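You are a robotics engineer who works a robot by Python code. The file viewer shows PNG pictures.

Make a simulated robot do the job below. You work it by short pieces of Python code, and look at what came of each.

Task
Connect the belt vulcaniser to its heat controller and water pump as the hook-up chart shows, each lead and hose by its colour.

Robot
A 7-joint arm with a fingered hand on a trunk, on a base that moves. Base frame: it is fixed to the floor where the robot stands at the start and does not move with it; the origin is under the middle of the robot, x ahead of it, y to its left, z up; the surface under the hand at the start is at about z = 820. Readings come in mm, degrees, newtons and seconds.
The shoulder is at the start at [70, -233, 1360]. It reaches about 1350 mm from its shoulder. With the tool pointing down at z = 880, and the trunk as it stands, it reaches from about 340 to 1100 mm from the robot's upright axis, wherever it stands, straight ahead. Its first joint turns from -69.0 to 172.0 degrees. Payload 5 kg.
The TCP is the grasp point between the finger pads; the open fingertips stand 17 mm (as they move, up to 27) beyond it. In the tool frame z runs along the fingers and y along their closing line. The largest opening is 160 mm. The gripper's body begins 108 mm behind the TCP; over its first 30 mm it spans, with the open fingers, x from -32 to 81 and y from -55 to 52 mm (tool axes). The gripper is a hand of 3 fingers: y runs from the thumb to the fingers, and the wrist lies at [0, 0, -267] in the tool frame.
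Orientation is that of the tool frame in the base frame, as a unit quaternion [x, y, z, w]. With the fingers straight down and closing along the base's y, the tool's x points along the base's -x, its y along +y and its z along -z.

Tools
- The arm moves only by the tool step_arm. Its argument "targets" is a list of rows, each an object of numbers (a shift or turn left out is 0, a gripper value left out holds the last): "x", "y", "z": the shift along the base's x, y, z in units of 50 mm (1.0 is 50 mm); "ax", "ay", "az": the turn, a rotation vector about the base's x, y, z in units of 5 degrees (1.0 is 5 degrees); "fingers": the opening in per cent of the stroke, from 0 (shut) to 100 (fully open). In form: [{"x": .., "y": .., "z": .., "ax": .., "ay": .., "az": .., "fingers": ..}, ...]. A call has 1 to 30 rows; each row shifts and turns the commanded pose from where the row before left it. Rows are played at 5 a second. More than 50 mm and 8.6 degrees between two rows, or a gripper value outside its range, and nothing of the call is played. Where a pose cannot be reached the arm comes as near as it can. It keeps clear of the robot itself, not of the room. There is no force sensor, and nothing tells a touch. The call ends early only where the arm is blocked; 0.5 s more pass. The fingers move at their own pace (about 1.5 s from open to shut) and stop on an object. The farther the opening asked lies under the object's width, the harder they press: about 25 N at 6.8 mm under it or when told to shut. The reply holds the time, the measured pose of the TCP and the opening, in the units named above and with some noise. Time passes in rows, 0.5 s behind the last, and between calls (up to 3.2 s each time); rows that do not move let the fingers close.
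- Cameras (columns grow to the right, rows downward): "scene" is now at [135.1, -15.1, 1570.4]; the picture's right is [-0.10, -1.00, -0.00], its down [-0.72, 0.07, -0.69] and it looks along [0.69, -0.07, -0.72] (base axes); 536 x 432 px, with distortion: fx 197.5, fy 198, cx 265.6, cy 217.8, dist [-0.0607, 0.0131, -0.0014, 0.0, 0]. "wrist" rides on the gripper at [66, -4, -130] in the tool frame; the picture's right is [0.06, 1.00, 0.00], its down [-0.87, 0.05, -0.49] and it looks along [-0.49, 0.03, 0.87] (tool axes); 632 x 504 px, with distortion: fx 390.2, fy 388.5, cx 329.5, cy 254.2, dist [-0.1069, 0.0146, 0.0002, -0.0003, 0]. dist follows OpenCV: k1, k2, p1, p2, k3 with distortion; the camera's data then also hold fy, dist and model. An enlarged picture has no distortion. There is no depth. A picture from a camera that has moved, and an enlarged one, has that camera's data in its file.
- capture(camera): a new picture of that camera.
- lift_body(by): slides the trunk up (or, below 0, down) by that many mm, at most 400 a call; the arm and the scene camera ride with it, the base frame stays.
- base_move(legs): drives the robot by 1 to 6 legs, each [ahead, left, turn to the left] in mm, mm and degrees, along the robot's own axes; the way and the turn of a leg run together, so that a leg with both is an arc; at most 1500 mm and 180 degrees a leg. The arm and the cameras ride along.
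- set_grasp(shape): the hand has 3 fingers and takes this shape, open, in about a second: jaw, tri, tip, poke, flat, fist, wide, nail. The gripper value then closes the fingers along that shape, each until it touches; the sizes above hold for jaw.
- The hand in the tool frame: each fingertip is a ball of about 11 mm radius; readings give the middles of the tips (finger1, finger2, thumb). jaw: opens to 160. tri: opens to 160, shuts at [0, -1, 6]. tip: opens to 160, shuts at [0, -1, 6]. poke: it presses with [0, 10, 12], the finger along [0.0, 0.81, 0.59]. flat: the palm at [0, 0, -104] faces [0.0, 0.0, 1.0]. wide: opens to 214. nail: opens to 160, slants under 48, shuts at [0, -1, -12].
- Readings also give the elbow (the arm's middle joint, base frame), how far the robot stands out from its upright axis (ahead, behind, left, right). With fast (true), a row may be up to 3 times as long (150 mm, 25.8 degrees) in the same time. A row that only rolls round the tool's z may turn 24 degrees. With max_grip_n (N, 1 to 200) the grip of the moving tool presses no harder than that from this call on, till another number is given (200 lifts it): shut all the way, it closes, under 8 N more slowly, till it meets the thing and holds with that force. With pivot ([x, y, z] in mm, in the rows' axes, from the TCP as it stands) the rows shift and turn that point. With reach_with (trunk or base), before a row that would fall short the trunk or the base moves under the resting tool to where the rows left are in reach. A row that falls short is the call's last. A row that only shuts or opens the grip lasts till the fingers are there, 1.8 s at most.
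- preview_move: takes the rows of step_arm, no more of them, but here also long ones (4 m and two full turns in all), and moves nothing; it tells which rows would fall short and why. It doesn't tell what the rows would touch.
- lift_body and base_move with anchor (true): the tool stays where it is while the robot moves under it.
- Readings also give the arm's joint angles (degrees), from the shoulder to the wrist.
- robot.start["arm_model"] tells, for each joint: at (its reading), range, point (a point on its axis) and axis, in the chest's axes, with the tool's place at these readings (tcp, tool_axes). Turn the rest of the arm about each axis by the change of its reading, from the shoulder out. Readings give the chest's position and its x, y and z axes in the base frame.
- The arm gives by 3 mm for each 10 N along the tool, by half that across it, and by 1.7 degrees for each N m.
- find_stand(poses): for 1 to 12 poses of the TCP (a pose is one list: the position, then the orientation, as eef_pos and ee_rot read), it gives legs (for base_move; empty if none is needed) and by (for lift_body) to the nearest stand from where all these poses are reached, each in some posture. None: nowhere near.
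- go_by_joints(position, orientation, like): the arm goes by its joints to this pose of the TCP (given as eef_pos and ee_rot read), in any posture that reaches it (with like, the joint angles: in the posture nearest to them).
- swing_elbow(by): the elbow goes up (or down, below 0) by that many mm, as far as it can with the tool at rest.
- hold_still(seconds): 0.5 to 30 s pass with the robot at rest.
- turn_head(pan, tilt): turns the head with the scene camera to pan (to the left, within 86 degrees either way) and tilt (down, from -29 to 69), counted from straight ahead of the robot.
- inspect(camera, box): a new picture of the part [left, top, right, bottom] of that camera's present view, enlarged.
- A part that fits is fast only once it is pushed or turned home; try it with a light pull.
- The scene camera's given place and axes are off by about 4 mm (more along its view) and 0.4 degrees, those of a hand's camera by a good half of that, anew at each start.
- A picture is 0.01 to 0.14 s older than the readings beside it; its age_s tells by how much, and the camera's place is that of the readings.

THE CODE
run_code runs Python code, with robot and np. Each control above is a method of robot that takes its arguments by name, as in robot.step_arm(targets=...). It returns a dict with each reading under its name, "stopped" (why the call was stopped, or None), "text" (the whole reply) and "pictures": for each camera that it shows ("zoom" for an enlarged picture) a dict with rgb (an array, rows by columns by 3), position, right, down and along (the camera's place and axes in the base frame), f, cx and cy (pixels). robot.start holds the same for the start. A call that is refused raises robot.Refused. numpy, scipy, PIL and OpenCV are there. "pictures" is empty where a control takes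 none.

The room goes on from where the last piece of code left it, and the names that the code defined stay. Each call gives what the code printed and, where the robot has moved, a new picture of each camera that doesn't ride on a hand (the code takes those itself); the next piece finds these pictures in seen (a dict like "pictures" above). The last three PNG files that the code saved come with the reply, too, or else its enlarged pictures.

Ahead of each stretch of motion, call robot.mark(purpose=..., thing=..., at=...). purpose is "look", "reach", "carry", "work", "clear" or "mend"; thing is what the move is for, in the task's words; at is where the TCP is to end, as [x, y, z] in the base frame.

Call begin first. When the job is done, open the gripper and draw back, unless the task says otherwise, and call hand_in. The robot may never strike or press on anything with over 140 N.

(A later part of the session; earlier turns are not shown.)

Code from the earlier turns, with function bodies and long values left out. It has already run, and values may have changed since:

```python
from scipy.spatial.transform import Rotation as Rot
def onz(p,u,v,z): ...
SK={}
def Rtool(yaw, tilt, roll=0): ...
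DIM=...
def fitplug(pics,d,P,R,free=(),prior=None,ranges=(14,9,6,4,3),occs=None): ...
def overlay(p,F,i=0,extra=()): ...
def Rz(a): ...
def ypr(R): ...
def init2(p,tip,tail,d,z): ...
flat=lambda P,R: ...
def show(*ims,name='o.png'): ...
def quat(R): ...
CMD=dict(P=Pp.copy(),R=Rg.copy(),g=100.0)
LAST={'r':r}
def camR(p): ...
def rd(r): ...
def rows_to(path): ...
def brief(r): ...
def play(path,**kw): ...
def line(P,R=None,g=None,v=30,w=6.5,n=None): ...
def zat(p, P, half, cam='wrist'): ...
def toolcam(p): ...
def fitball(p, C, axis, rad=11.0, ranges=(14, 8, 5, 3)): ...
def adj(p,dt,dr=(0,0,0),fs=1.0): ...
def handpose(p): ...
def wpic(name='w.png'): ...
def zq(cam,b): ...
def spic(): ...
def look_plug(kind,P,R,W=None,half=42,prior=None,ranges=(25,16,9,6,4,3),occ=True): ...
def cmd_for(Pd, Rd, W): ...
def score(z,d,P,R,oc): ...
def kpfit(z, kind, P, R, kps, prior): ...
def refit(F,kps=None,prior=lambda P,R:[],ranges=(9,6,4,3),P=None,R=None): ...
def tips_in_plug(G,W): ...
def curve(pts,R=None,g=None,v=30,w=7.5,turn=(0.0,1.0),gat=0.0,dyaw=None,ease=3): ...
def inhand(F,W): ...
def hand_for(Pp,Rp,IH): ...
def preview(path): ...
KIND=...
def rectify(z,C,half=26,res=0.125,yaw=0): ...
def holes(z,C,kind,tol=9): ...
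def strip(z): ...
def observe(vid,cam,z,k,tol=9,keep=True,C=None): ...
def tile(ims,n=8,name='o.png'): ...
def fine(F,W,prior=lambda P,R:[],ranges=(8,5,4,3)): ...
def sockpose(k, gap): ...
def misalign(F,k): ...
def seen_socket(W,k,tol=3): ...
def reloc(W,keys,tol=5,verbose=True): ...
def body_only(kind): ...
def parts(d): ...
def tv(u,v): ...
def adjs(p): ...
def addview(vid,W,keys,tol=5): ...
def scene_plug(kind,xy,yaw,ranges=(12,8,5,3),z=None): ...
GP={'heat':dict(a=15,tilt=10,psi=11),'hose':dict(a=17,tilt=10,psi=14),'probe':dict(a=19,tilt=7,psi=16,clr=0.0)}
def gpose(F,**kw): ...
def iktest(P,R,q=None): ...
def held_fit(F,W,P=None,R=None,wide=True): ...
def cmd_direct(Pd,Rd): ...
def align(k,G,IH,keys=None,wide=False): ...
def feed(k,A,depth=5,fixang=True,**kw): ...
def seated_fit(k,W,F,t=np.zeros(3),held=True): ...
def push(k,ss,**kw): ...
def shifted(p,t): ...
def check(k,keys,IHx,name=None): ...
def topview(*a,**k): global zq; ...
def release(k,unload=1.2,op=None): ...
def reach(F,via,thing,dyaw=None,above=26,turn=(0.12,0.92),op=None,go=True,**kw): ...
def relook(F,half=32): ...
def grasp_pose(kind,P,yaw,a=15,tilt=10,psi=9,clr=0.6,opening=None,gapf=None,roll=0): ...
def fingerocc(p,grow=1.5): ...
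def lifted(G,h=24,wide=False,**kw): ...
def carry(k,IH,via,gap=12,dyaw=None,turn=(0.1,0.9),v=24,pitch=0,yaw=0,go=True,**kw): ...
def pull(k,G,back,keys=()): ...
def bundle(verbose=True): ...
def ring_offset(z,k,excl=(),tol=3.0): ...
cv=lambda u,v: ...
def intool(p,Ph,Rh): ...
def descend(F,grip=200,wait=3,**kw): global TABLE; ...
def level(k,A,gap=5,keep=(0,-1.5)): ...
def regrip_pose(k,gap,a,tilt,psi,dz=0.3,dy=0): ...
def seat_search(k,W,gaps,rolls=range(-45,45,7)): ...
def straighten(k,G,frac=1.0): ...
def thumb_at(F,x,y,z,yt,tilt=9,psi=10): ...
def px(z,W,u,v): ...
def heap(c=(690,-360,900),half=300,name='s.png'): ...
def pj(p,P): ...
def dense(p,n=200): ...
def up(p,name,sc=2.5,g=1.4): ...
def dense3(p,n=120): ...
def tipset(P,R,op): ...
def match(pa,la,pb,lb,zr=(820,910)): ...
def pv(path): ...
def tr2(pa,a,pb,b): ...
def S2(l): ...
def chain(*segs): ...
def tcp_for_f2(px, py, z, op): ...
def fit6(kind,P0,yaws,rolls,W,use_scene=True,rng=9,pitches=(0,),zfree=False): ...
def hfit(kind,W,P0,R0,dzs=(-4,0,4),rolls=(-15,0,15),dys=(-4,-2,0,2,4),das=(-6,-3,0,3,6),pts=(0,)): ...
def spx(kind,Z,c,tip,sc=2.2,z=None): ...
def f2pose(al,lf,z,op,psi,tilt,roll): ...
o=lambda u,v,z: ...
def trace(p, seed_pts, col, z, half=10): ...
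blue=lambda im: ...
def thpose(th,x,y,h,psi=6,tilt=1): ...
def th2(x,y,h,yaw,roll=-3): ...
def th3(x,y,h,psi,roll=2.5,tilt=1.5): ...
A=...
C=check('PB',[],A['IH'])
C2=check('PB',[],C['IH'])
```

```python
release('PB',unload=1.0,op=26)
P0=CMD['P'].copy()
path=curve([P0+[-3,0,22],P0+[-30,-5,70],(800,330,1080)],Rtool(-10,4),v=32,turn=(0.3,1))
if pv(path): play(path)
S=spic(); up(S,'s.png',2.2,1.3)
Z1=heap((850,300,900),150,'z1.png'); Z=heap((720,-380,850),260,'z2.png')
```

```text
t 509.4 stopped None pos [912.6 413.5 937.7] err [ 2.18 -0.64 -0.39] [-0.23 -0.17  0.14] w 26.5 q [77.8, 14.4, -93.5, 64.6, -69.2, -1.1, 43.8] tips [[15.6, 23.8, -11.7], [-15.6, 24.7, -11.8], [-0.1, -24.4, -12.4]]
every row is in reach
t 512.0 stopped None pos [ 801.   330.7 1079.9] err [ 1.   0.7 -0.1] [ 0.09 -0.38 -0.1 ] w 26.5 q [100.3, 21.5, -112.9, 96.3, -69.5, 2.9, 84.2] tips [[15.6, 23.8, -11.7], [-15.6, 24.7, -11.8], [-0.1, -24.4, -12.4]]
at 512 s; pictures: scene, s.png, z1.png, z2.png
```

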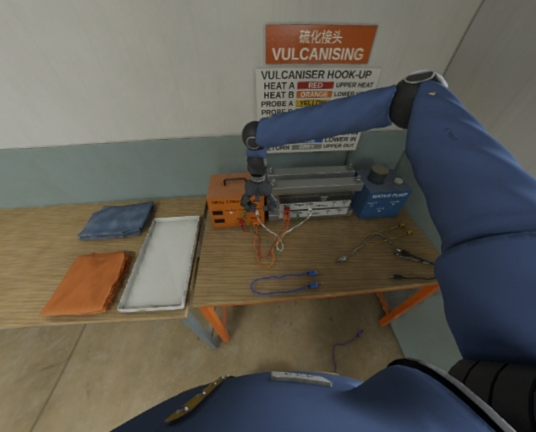

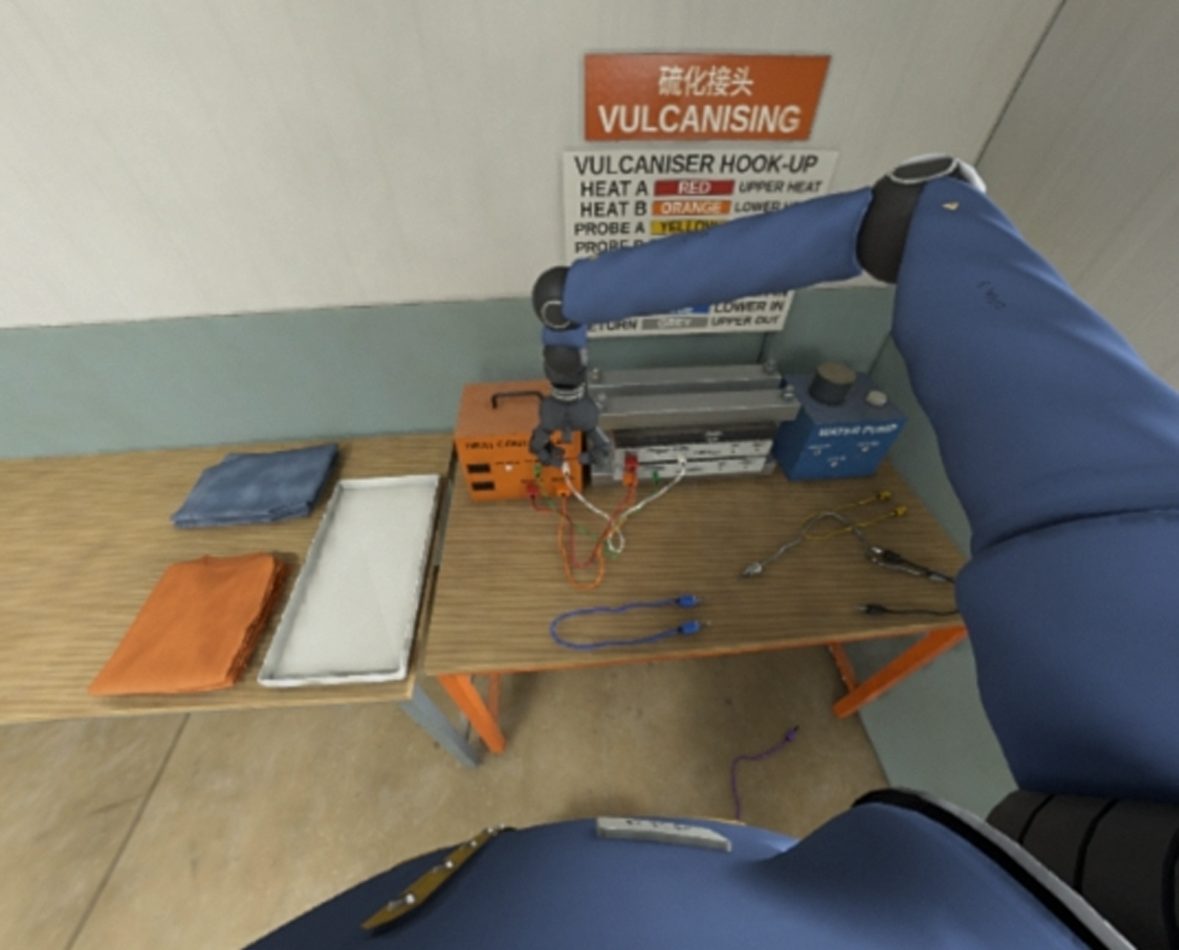

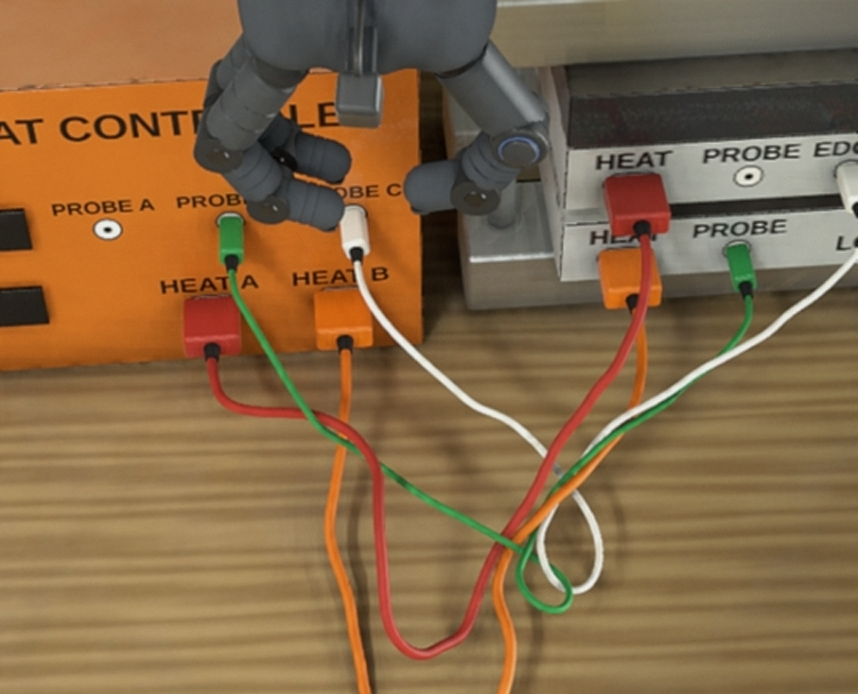

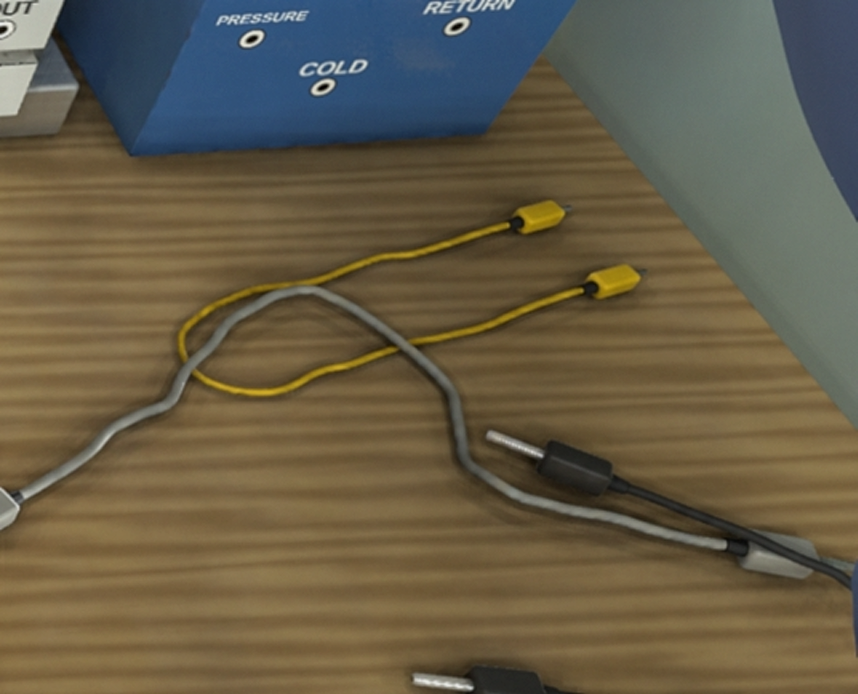

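```python
GP['probe']=dict(a=11,tilt=1.5,psi=6,clr=2.3)
FY2=spx('probe',Z,(540,216),(572,208),sc=1.6); FY1=spx('probe',Z,(613,282),(646,272),sc=1.6)
poses=[]
for P_,R_ in [gpose(FY2),(np.array([820,-500,1200.]),Rtool(-70,2)),(SK['UP']-[25,0,2],Rtool(5,2)),(SK['PA']-[25,0,2],Rtool(5,2)),(SK['LI']-[25,0,2],Rtool(7,5)),(SK['CO']-[25,0,2],Rtool(7,10)),(np.array([590,130,820.]),Rtool(-82,5))]:
    poses.append(list(map(float,P_))+list(map(float,Rot.from_matrix(R_).as_quat())))
print(robot.find_stand(poses=poses)['text'])
```

```text
guess [ 837.9  -539.95  826.8 ] -80
scene probe [ 838.57 -538.52  826.8 ] -78.0 rms 0.35
guess [ 778.76 -553.32  826.8 ] -78
scene probe [ 779.98 -553.23  826.8 ] -77.1 rms 0.37
legs: [[225.0, -150.0, 0.0]]
by: 0.0
at 512 s; pictures: scene, f.png
```

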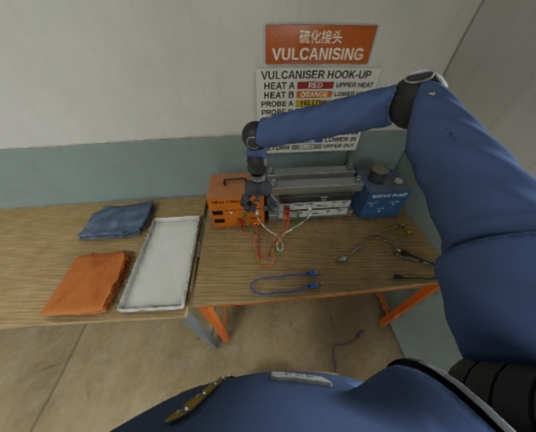

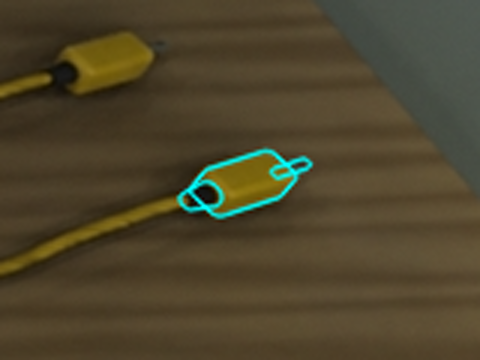

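```python
def prev(seq,sh):
    r=robot.preview_move(targets=rows_to([(np.array(P_)-sh,R_,None) for P_,R_ in seq])); print(r['text'][:330].replace('\n',' | '))
Pg,Rg=gpose(FY2)
for b in ((0,-180,0),(70,-170,0)):
    b=np.array(b,float); print(b)
    prev([((800,0,1080),Rtool(-30,2)),(Pg+[0,0,100],Rg),(Pg,Rg),((820,-520,1200),Rtool(-60,2)),((800,-200,1200),Rtool(-20,2)),(SK['UP']-[25,0,2],Rtool(5,2)),((800,300,1100),Rtool(5,2)),(SK['PA']-[20,0,2],Rtool(5,2))],b)
    prev([((590,130,900),Rtool(-40,5)),((590,130,820),Rtool(-82,5)),((700,0,950),Rtool(-40,5)),(SK['LI']-[25,0,2],Rtool(7,5)),(SK['CO']-[25,0,2],Rtool(7,10)),(SK['RE']-[25,0,2],Rtool(7,10))],b)
```

```text
[   0. -180.    0.]
would fall short: row 8 (row 8: joint 2 at its end (1 is at the shoulder); short by 15.0 mm and 0.0 degrees; another posture of the arm reaches the last pose; with reach_with the robot looks for a place from which the rows are in reach) | fingertips at the last pose, as now bent (base frame): [[904.0, 685.0, 948.0], [934.0, 687.0,
every row is in reach | fingertips at the last pose, as now bent (base frame): [[877.0, -275.0, 936.0], [906.0, -272.0, 942.0], [897.0, -322.0, 940.0]]
[  70. -170.    0.]
every row is in reach | fingertips at the last pose, as now bent (base frame): [[834.0, 675.0, 948.0], [864.0, 677.0, 949.0], [853.0, 627.0, 950.0]]
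every row is in reach | fingertips at the last pose, as now bent (base frame): [[807.0, -285.0, 936.0], [836.0, -282.0, 942.0], [827.0, -332.0, 940.0]]
at 512 s; pictures: scene
```

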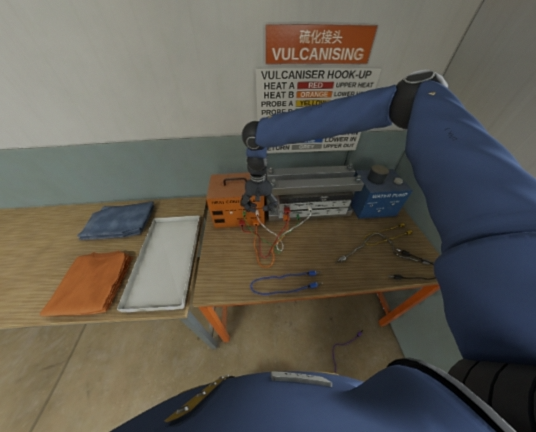

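```python
Pg,Rg=gpose(FY2)
robot.mark(purpose='reach',thing='yellow lead plug',at=Pg.tolist())
r0=LAST['r']; r=robot.base_move(legs=[[70,-164,0]]); LAST['r']=r; print(r['text'])
def resync(n=4):
    ps=[];rs=[]
    for i in range(n):
        W=wpic(None); P_,R_=handpose(W); ps.append(P_); rs.append(R_)
    return np.mean(ps,0),Rot.from_matrix(np.array(rs)).mean().as_matrix()
P_,R_=resync(); print(P_,rd(r)[0],ypr(R_@Rtool(0,0).T),ypr(rd(r)[1]@Rtool(0,0).T),ypr(CMD['R']@Rtool(0,0).T))
print(r0['robot x, y, heading'],r['robot x, y, heading'])
```

```text
time_s: 514.2
eef_pos: [872.1, 161.8, 1079.6]
ee_rot: [0.089, 0.995, -0.002, 0.037]
grip_width: 26.5
shape: nail
fingertips: [[15.6, 23.8, -11.7], [-15.6, 24.7, -11.8], [-0.1, -24.4, -12.4]]
joint angles: [100.3, 21.4, -113.0, 96.2, -69.6, 3.0, 84.1]
elbow: [666.4, -197.3, 1585.6]
trunk travel left (down, up): [-892.0, 48.0]
robot x, y, heading: [74.1, 210.6, -0.1]
stands out: [840.0, 280.0, 280.0, 502.0]
chest position: [77.3, 207.2, 1500.7]
chest axes: [[1.0, -0.0022, -0.0056], [0.0022, 1.0, 0.0036], [0.0056, -0.0036, 1.0]]
head pan, tilt: [-5.7, 46.3]
[ 870.34  161.17 1079.44] [ 872.1  161.8 1079.6] [-10.17  -4.09   0.04] [-10.23  -4.25   0.15] [-10.  -4.  -0.]
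[-0.2, 378.6, -0.1] [74.1, 210.6, -0.1]
at 514 s; pictures: scene
```

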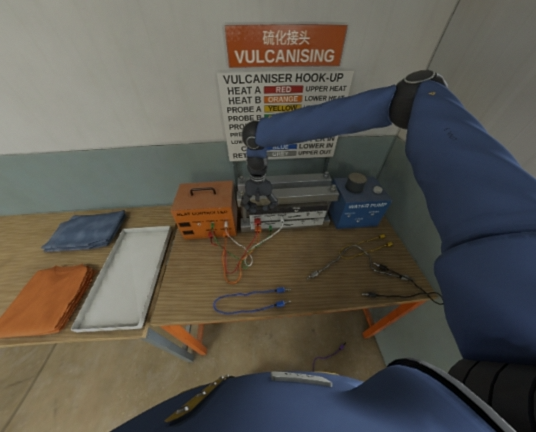

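```python
CMD['P']=np.array([871.3,161.2,1080.])
FY2=scene_plug('probe',FY2['P'][:2],-78); Pg,Rg=gpose(FY2); print(Pg)
path=curve([(815,0,1060),(805,-330,985),(822,-500,895),Pg+[-2,0,26]],Rg,g=24/1.6,v=38,w=8,turn=(0.1,0.85),ease=3); print(len(path))
if pv(path):
    play(path); F=relook(FY2)
```

```text
scene probe [ 837.86 -537.65  826.8 ] -76.7 rms 0.4
[ 835.41 -529.07  820.9 ]
23
every row is in reach
t 519.8 stopped None pos [ 831.7 -529.4  846.7] err [-1.71 -0.33 -0.2 ] [-0.29 -0.13 -0.25] w 24.0 q [83.6, 57.2, -122.0, 63.9, -53.8, 10.1, 82.5] tips [[14.9, 22.9, -11.9], [-14.3, 21.8, -12.5], [0.5, -23.7, -13.4]]
relook [ 838.59 -536.55  827.15] [-78.28   0.72  -0.21] rms 0.37 score 9.0 hand-cmd [-1.63 -1.42 -1.58]
at 520 s; pictures: scene, w.png, o.png
```

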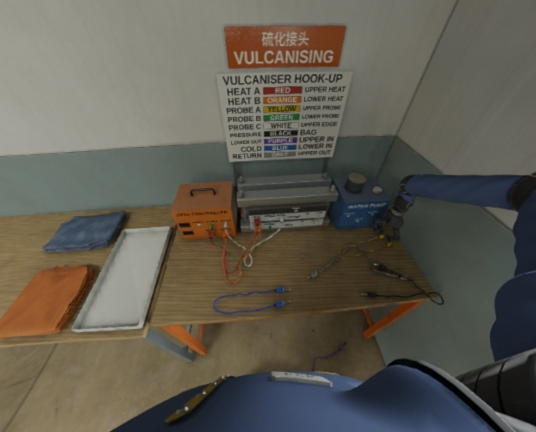

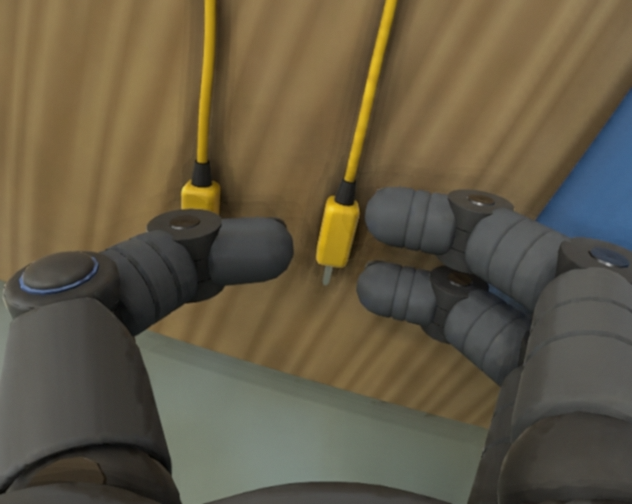

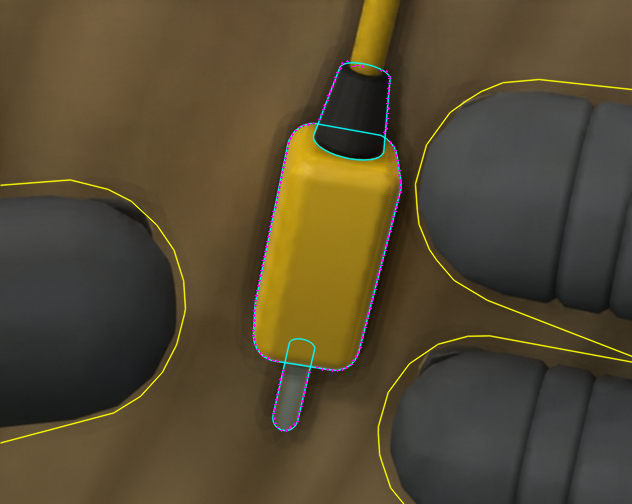

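```python
G=descend(F,grip=5,wait=3,clr=1.6)
robot.mark(purpose='carry',thing='yellow lead plug to UPPER PROBE',at=(SK['UP']-[40,0,0]).tolist())
G1=lifted(G,h=24,wide=True)
```

```text
descend by [  4.6    2.59 -24.77] to [ 838.01 -526.48  822.12]
t 522.6 stopped None pos [ 837.  -525.9  822.4] err [-1.01  0.58  0.28] [-0.15  0.05  0.  ] w 7.6 q [82.4, 55.4, -123.7, 61.9, -51.5, 11.5, 84.8] tips [[15.5, 12.1, -11.2], [-15.8, 13.9, -11.7], [-0.2, -17.1, -12.2]]
held [ 837.69 -537.32  828.74] [-80.91   0.47  -3.08] rms 0.43 score 8.7 tips [[-28.9, 9.7, 3.6], [1.8, 16.0, 5.7], [-9.0, -16.9, 3.9]]
fine probe P [ 837.79 -537.44  828.51] ypr [-80.99   0.05  -2.97] rms 0.59 n 233
tips [[-29.0, 9.6, 4.1], [1.7, 16.0, 5.8], [-9.1, -17.0, 4.2]] hand-cmd [-1.87  0.45 -0.75]
t 528.2 stopped None pos [ 836.7 -526.4  846.4] err [-1.31  0.08  0.28] [-0.12 -0.11  0.01] w 7.1 q [84.5, 56.6, -123.2, 63.8, -53.6, 10.8, 84.5] tips [[15.5, 12.1, -11.2], [-15.8, 13.9, -11.7], [-0.2, -17.1, -12.2]]
held [ 838.67 -536.31  850.28] [-81.21  -1.37  -1.55] rms 0.66 score 9.1 tips [[-29.8, 10.0, 5.8], [0.8, 16.6, 6.7], [-9.8, -16.5, 6.1]]
fine probe P [ 838.63 -536.08  850.79] ypr [-81.21  -1.23  -3.46] rms 0.66 n 235
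shift in hand [-0.55 -0.62  0.74] [ 0.76 -1.2   0.3 ] tips [[-29.6, 9.8, 5.6], [1.0, 16.4, 6.7], [-9.6, -16.6, 5.0]]
at 533 s; pictures: scene, w.png, o.png
```

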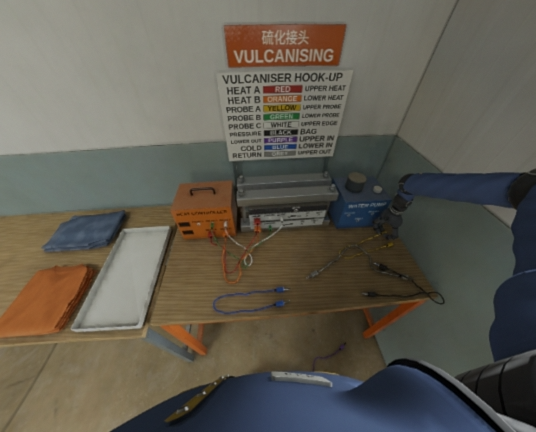

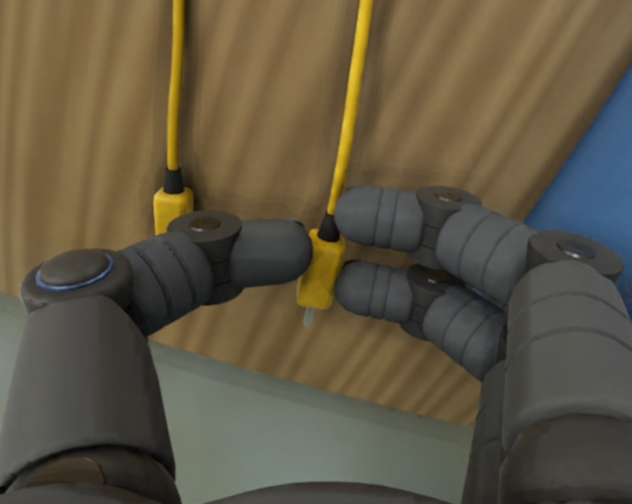

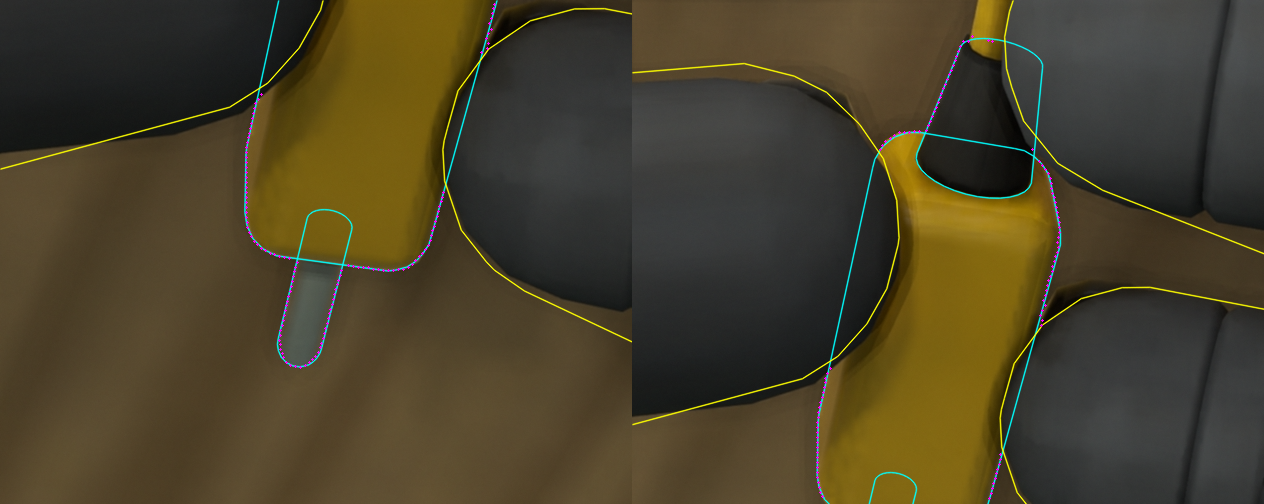

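```python
IH=G1['IH']
path=curve([(832,-530,950),(828,-530,1100),(828,-515,1210)],Rtool(-66,16),v=28,turn=(0.05,0.7)); print(len(path))
if pv(path):
    play(path,max_grip_n=7); W=wpic(); Z=heap((760,-400,920),260)
```

```text
16
every row is in reach
t 540.2 stopped None pos [ 828.1 -515.6 1210. ] err [ 0.1 -0.6  0. ] [-0.09 -0.14 -0.24] w 5.9 q [117.3, 66.5, -121.2, 88.8, -83.1, -5.8, 85.9] tips [[15.5, 12.1, -11.2], [-14.6, 14.2, -10.6], [-0.2, -17.1, -12.2]]
at 540 s; pictures: scene, w.png, s.png
```

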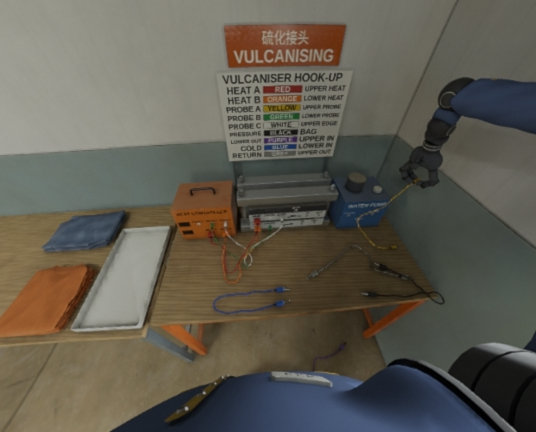

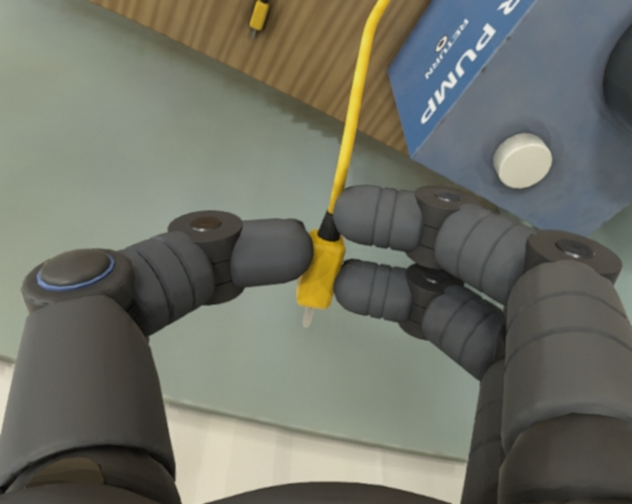

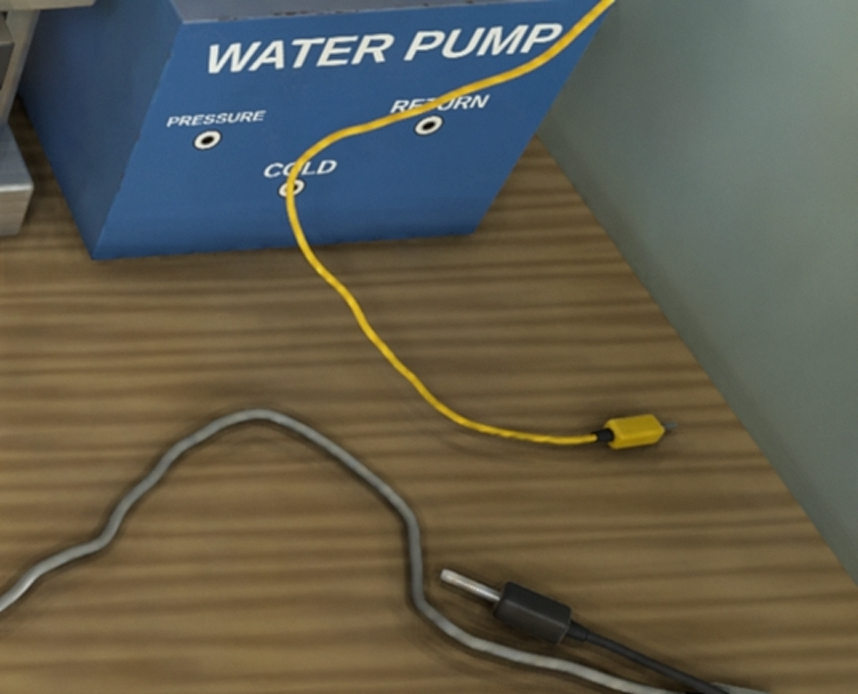

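```python
def carry2(k,IH,via,gap=10,roll=None,hroll=0,v=30,turn=(0.05,0.85),dyaw=None,pitch=0,lead=25):
    Pp,Rs=sockpose(k,gap)
    if roll is None:   # keep the hand upright (hroll) - the pins are round
        rs=np.arange(-180,181,.5); roll=rs[np.argmin([abs(ypr(Rs@Rot.from_euler('x',r_,degrees=True).as_matrix()@IH[1].T@Rtool(0,0).T)[2]-hroll) for r_ in rs])]
    Rpl=Rs@Rot.from_euler('YX',[pitch,roll],degrees=True).as_matrix(); d=DIM[KIND[k]]; L=d['L']/2+d['Lp']; Pp=Pp+Rs@[L,0,0]-Rpl@[L,0,0]
    Pd,Rd=hand_for(Pp,Rpl,IH); Pc,Rc=cmd_direct(Pd,Rd); print('hand',Pc.round(1),ypr(Rc@Rtool(0,0).T))
    path=curve(list(via)+[Pc+[-lead,0,6],Pc],Rc,turn=turn,dyaw=dyaw,v=v,w=8.0); print('rows',len(path)); return path
path=carry2('UP',IH,[(835,-330,1170),(835,-80,1060),(845,70,990)],gap=11,v=34)
if pv(path):
    play(path); A=align('UP',G1,IH,keys=['UP'],wide=True); Z=heap((800,-200,880),300)
```

```text
hand [880.5 103.8 946.4] [ 7.81 -0.44  0.14]
rows 24
every row is in reach
t 546.2 stopped None pos [879.1 103.7 946.3] err [-1.43 -0.06 -0.12] [ 0.09 -0.37 -0.24] w 5.9 q [93.9, 23.3, -119.9, 89.8, -61.1, 2.7, 58.9] tips [[15.4, 11.1, -12.3], [-14.6, 14.2, -10.6], [-0.2, -17.1, -12.2]]
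reloc ['UP'] [-0.28 -0.67 -0.33] res [0.0] sd [0.9  0.11 0.93]
held [893.31 103.49 949.68] [-2.15 -1.69 -2.63] rms 0.71 score 9.1 tips [[-30.3, 8.0, 8.2], [-1.3, 16.1, 6.5], [-10.3, -17.2, 6.5]]
fine probe P [892.19 103.24 951.03] ypr [-1.61 -1.39 -3.31] rms 0.64 n 209
shift in hand [ 0.01  0.18 -0.23] [ 0.06 -0.95  0.11] tips [[-29.2, 8.5, 6.8], [-0.1, 16.4, 5.4], [-9.4, -16.8, 4.9]]
UP tip - socket (along, left, up) [-11.93  -0.59  -0.67] angles [-0.5  -1.39 -3.31]
hand-cmd [-0.84 -0.41 -2.2 ]
at 555 s; pictures: scene, w.png, o.png, s.png
```

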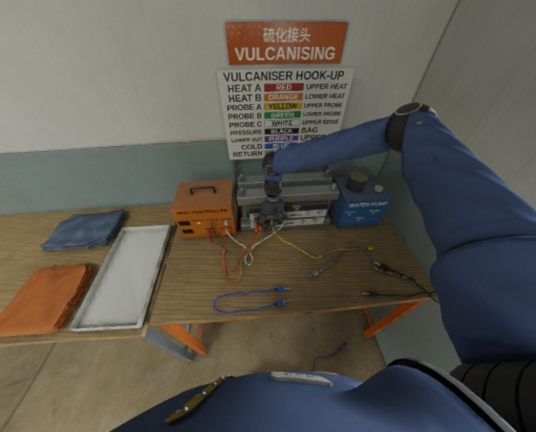

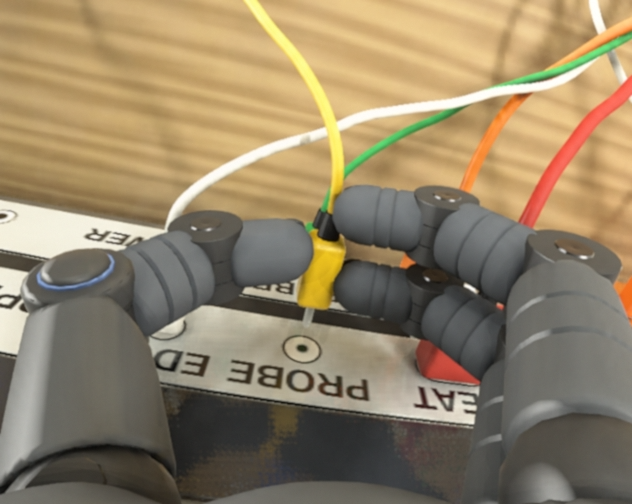

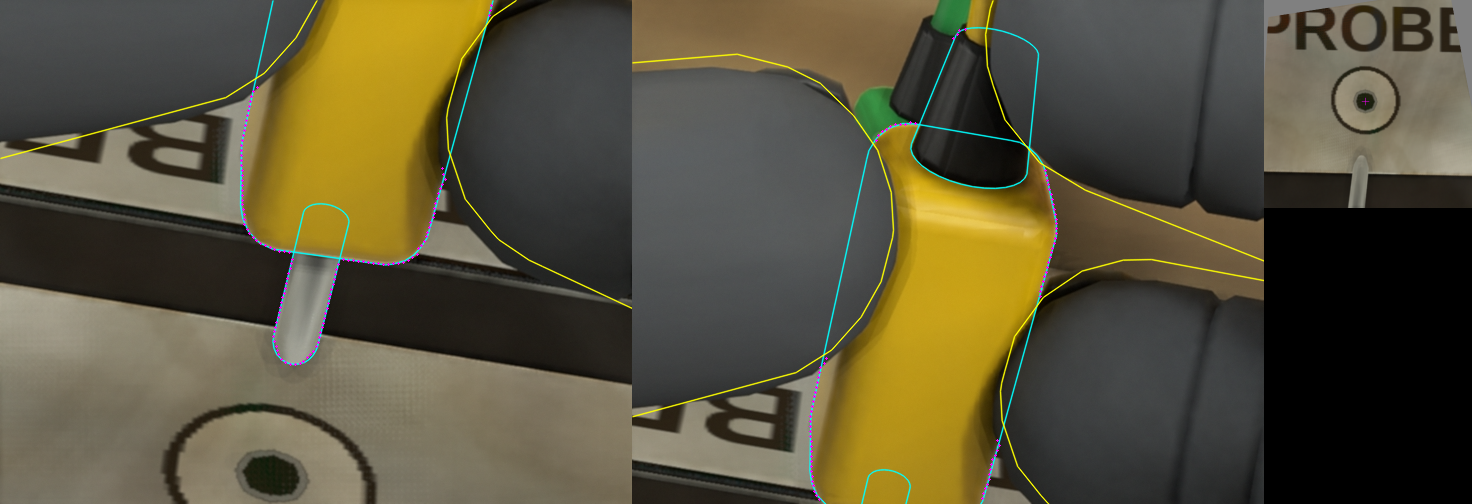

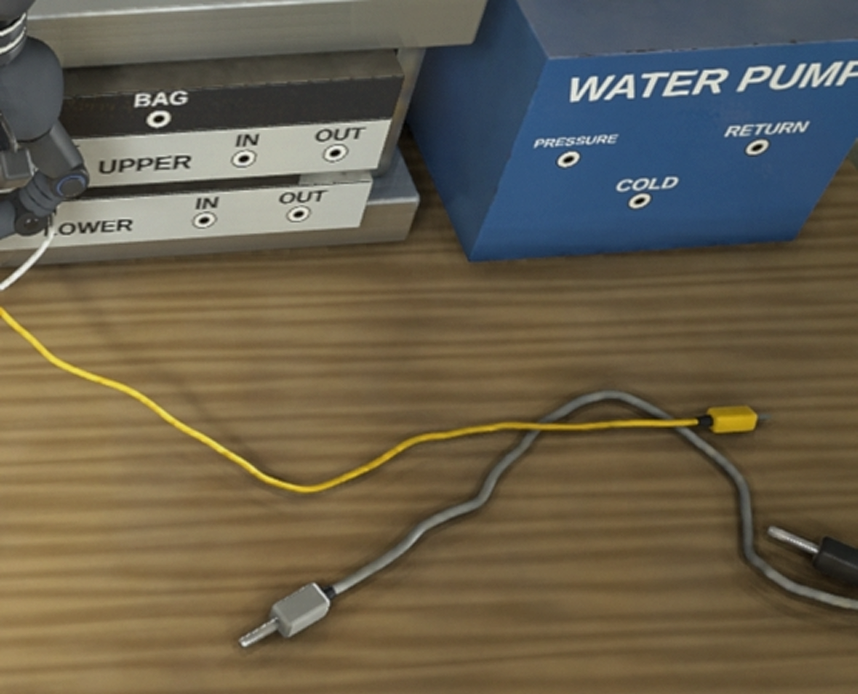

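```python
robot.mark(purpose='work',thing='press the yellow plug into UPPER PROBE',at=(CMD['P']+[26,0,0]).tolist())
feed('UP',A,depth=7,max_grip_n=8)
C=check('UP',[],A['IH']); print(C['gap'])
```

```text
correction [0.01 0.59 0.67] [-0.  0.  0.]
t 556.6 stopped None pos [899.  102.5 946. ] err [-0.47 -1.48 -1.09] [ 0.09 -0.37 -0.35] w 6.0 q [93.6, 22.4, -119.7, 86.7, -61.4, 4.0, 57.2] tips [[15.4, 11.1, -12.3], [-14.7, 12.6, -12.0], [-0.2, -17.1, -12.2]]
UP face of plug - socket [-7.16  0.34  0.28] angles [-0.81 -1.85 -3.25] rms 0.66 n 208
ring [0.   1.76] score 0.43 94 t [ 0.    0.02 -0.02] -> [-0.86 -0.07 -0.72]
UP face of plug - socket [-8.22  0.2  -0.16] angles [-0.79 -1.59 -3.07] rms 0.62 n 201
hand - cmd [-2.47 -0.16 -1.18] tips [[-29.4, 8.5, 7.8], [0.0, 14.9, 7.5], [-9.5, -16.8, 5.9]]
8.22494363249083
at 557 s; pictures: scene, o.png
```

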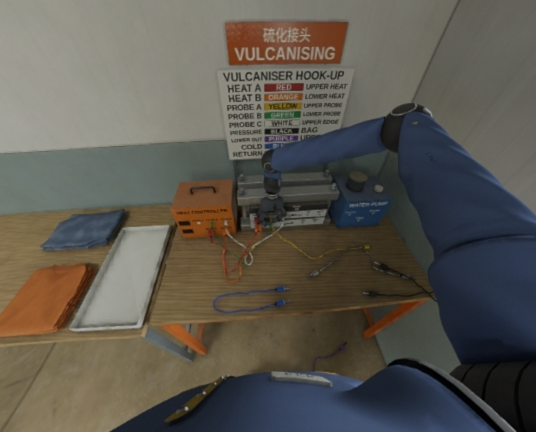

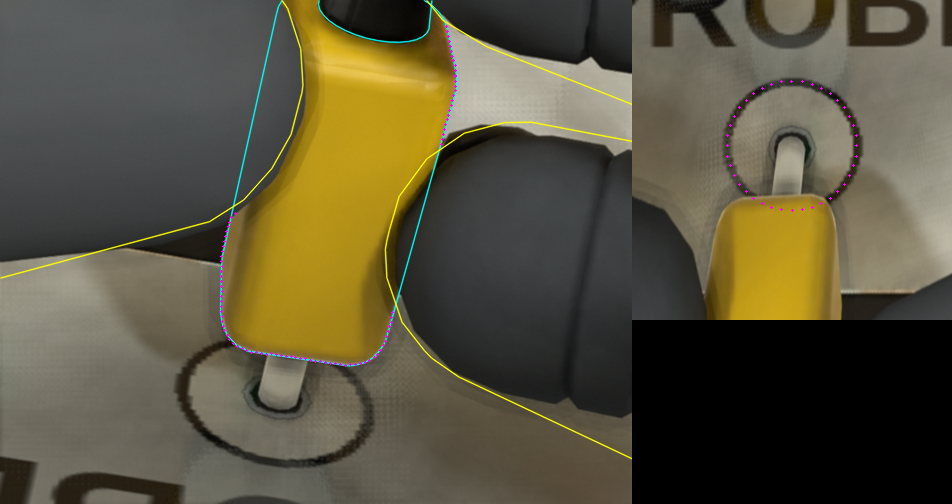

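```python
push('UP',(2.5,5,7.5,9.5,11,12),max_grip_n=15)
C2=check('UP',[],C['IH']); print(C2['gap'])
```

```text
t 558.0 stopped None pos [905.2 102.6 947.8] err [-6.27 -1.14  0.71] [-0.02 -0.37 -0.35] w 4.7 q [93.5, 21.8, -119.6, 84.9, -61.5, 4.7, 56.2] tips [[15.4, 11.1, -12.3], [-15.5, 12.4, -11.2], [-0.2, -17.1, -12.2]]
UP face of plug - socket [ 2.06  0.1  -0.12] angles [-0.28 -0.39 -2.63] rms 0.54 n 207
ring [-0.24  2.32] score 0.4 56 t [ 0.    0.46 -0.02] -> [-1.11  0.56 -0.8 ]
UP face of plug - socket [ 0.55  0.15 -0.48] angles [-0.11  0.36 -2.49] rms 0.63 n 190
hand - cmd [-4.58 -0.29 -1.26] tips [[-28.4, 9.1, 6.5], [2.0, 15.0, 6.2], [-8.8, -16.5, 5.5]]
-0.5465397110883321
at 558 s; pictures: scene, o.png
```

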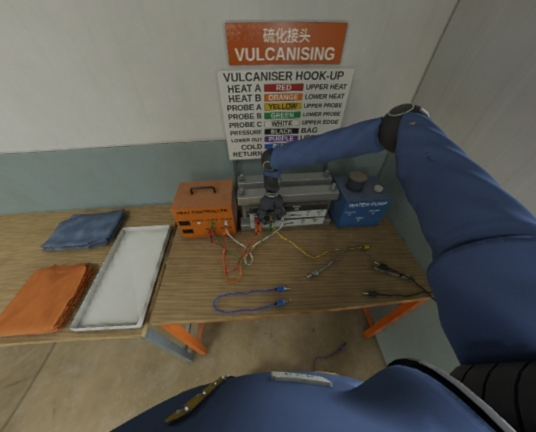

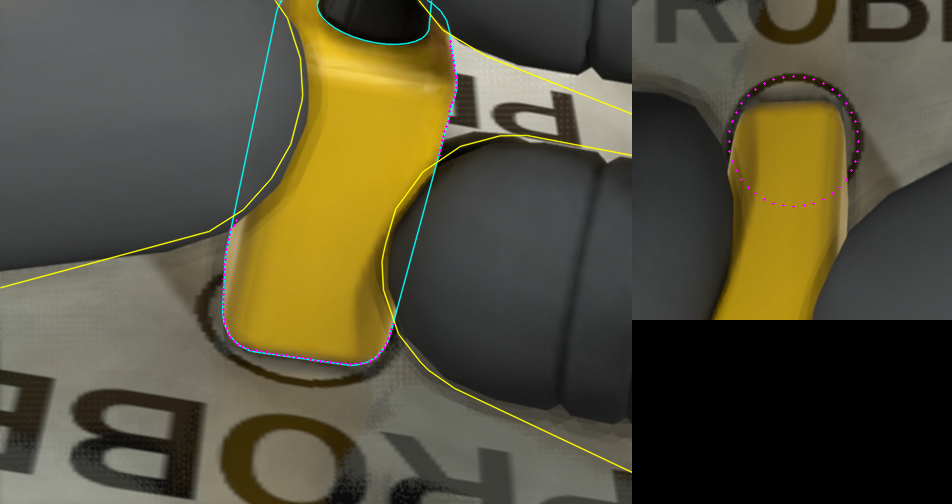

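```python
C3=pull('UP',C2,5.0); print(C3['gap'])
```

```text
t 558.7 stopped None pos [904.9 102.8 947.6] err [-1.57 -1.04  0.51] [-0.02 -0.37 -0.58] w 4.7 q [93.5, 22.0, -119.5, 85.4, -61.5, 4.3, 56.5] tips [[15.4, 11.1, -12.3], [-15.5, 12.4, -11.2], [-0.2, -17.1, -12.2]]
UP face of plug - socket [ 1.81  0.36 -0.08] angles [-0.44 -0.16 -2.69] rms 0.54 n 189
ring [0.   2.08] score 0.41 54 t [-0.   -0.06 -0.  ] -> [-0.98 -0.17 -0.75]
UP face of plug - socket [ 0.55  0.19 -0.41] angles [-0.4  -0.38 -2.39] rms 0.59 n 198
hand - cmd [ 0.05 -0.08 -1.24] tips [[-28.8, 9.0, 6.9], [1.6, 15.1, 6.4], [-9.0, -16.4, 5.8]]
-0.5461371415586309
at 559 s; pictures: scene, o.png
```

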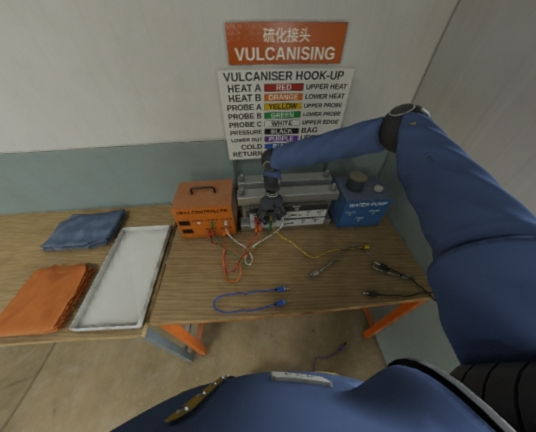

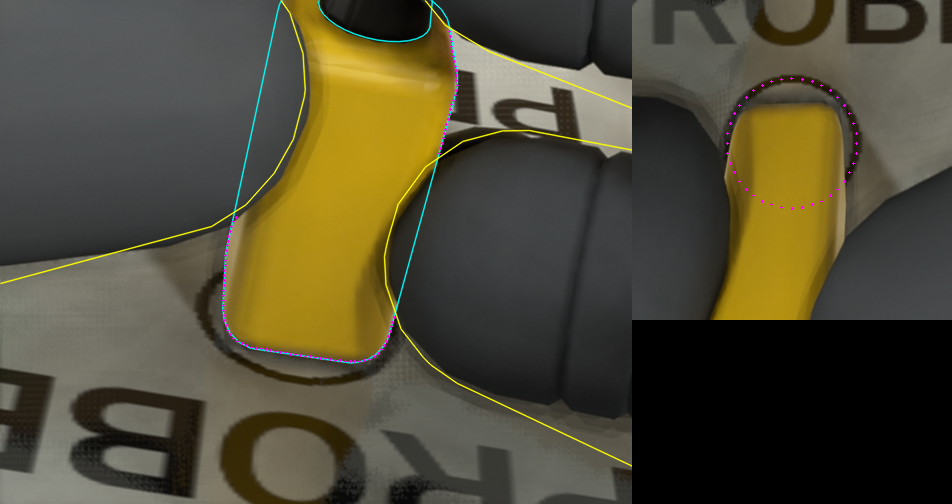

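```python
Z=heap((760,-380,830),110,'z2.png')
P_=np.ravel(onz(Z,*pj(Z,np.array([765,-415,827.])),827))
Zq=heap((800,-200,880),300,'z2.png'); FY1=spx('probe',Zq,(740,419),(778,419),sc=1.6)
release('UP',unload=1.0,op=20)
Pg,Rg=gpose(FY1); P0=CMD['P'].copy()
path=curve([P0+[-3,0,24],P0+[-40,-15,62],(800,-120,985),(770,-340,905),Pg+[0,0,26]],Rg,g=24/1.6,gat=0.3,v=34,w=8.2,turn=(0.12,0.9)); print(len(path))
if pv(path):
    robot.mark(purpose='reach',thing='other yellow lead plug',at=Pg.tolist()); play(path); F=relook(FY1)
```

```text
guess [ 760.49 -427.46  826.8 ] -96
scene probe [ 761.6  -426.62  826.8 ] -93.5 rms 0.5
t 560.2 stopped None pos [908.1 103.8 948.5] err [ 0.63 -0.02  1.41] [ 0.22 -0.59 -0.47] w 21.0 q [93.5, 22.2, -119.3, 85.3, -61.4, 4.5, 56.3] tips [[14.2, 21.4, -11.9], [-15.0, 18.7, -12.9], [-0.1, -23.1, -13.0]]
22
every row is in reach
t 565.2 stopped None pos [ 759.8 -417.2  845.9] err [-1.94  0.5  -1.  ] [-0.36 -0.06 -0.02] w 23.7 q [86.0, 62.7, -121.2, 86.1, -55.9, -1.7, 111.5] tips [[15.3, 23.2, -12.1], [-15.6, 22.1, -11.8], [-0.1, -24.5, -13.5]]
relook [ 765.88 -418.63  827.76] [-94.5    0.04  -0.09] rms 1.01 score 1.9 hand-cmd [-1.88  1.63 -3.04]
at 565 s; pictures: scene, f.png, w.png, o.png
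```

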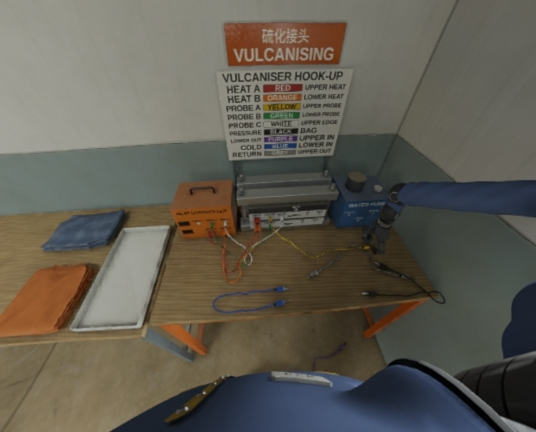

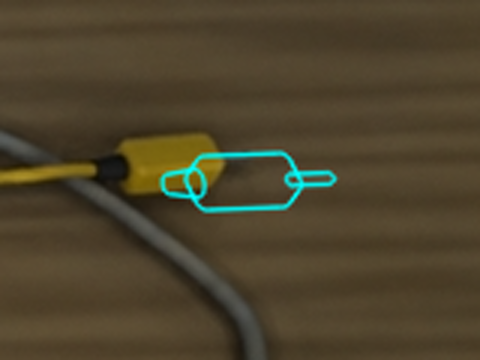

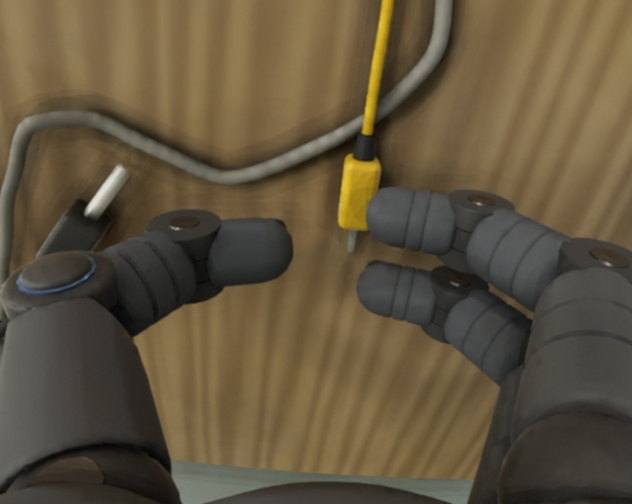

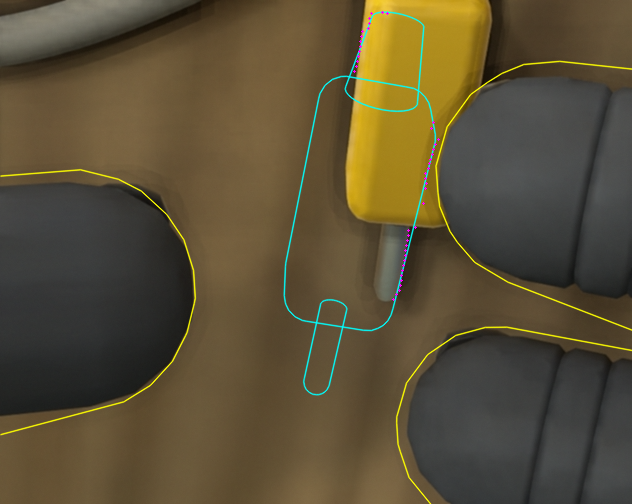

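```python
W=wpic(); P0=np.ravel(onz(W,360,192,828))
F=fit6('probe',P0,[-94,-90,-86],[0],W,use_scene=False,rng=3,pitches=(2,)); F=fine(F,W); F['W']=W
Rp=Rz(ypr(F['R'])[0])
for u,v in ((440,40),(415,80),(385,105),(345,133),(300,155),(260,172),(228,178),(190,166)): print(((np.ravel(onz(W,u,v,824))-F['P'])@Rp).round(1))
```

```text
fit6 [ 771.12 -403.99  826.81] [-89.33   2.34   0.04] rms 0.46 score 8.9
fine probe P [ 771.17 -404.03  826.69] ypr [-89.42   1.86   0.2 ] rms 0.46 n 310
[-59.9  21.5  -2.7]
[-45.4  15.2  -2.7]
[-35.3   5.7  -2.7]
[-23.2  -8.1  -2.7]
[-12.7 -24.9  -2.7]
[ -4.2 -40.7  -2.7]
[ -0.4 -54.   -2.7]
[ -4.3 -69.5  -2.7]
at 565 s; pictures: w.png, o.png
```

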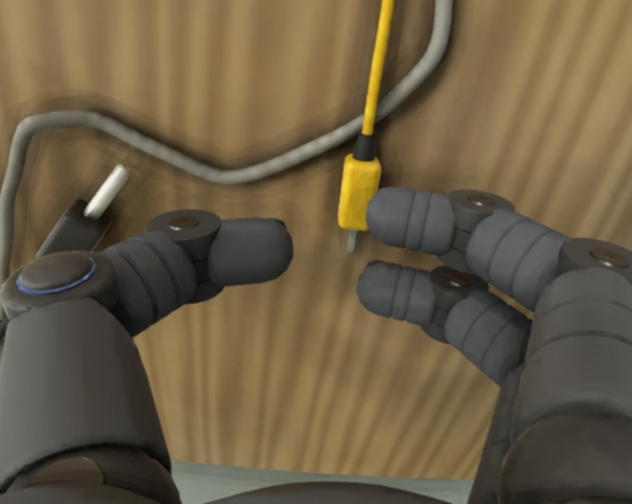

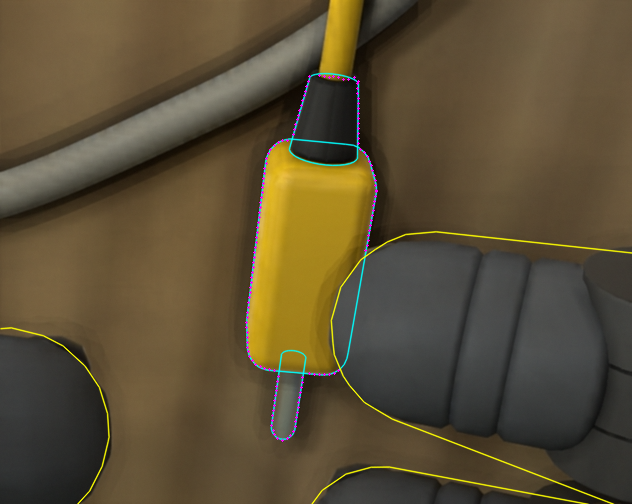

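```python
off=handpose(W)[0]-CMD['P']; print(off)
TABLE=F['P'][2]-7.4; Pg,Rg=gpose(F,clr=2.0); TABLE=819.8
Pg=Pg-off+Rp@[0,1.0,0]; e=Rp[:,0]
path=[(Pg+e*s+[0,0,h],Rg,None) for s,h in ((15,17),(19,7),(18,1),(13,0),(7,0),(2,0),(0,0))]; print(Pg-CMD['P'])
play(path); W=wpic(); F2=fine(held_fit(F,W),W); F2['W']=W; print(tips_in_plug(F2,W).round(1).tolist(),handpose(W)[0]-CMD['P'])
```

```text
[-1.88  1.63 -3.04]
[ 11.81  20.95 -23.76]
t 567.0 stopped None pos [ 773.4 -396.5  824.5] err [-0.16  0.25  1.37] [-0.21  0.16  0.07] w 23.6 q [85.1, 59.9, -122.4, 84.7, -53.8, -1.3, 109.2] tips [[15.3, 23.2, -12.1], [-15.6, 22.1, -11.8], [-0.1, -24.5, -13.5]]
held [ 771.75 -403.32  827.97] [-89.95   2.41   0.14] rms 0.4 score 8.8 tips [[-25.6, 22.9, 5.0], [5.2, 25.2, 6.9], [-5.2, -22.8, 7.9]]
fine probe P [ 771.8  -403.43  827.8 ] ypr [-89.97   2.23   0.19] rms 0.43 n 364
[[-25.7, 22.8, 5.2], [5.1, 25.2, 7.0], [-5.2, -22.9, 8.1]] [-0.29  0.68 -0.68]
at 567 s; pictures: scene, w.png
```

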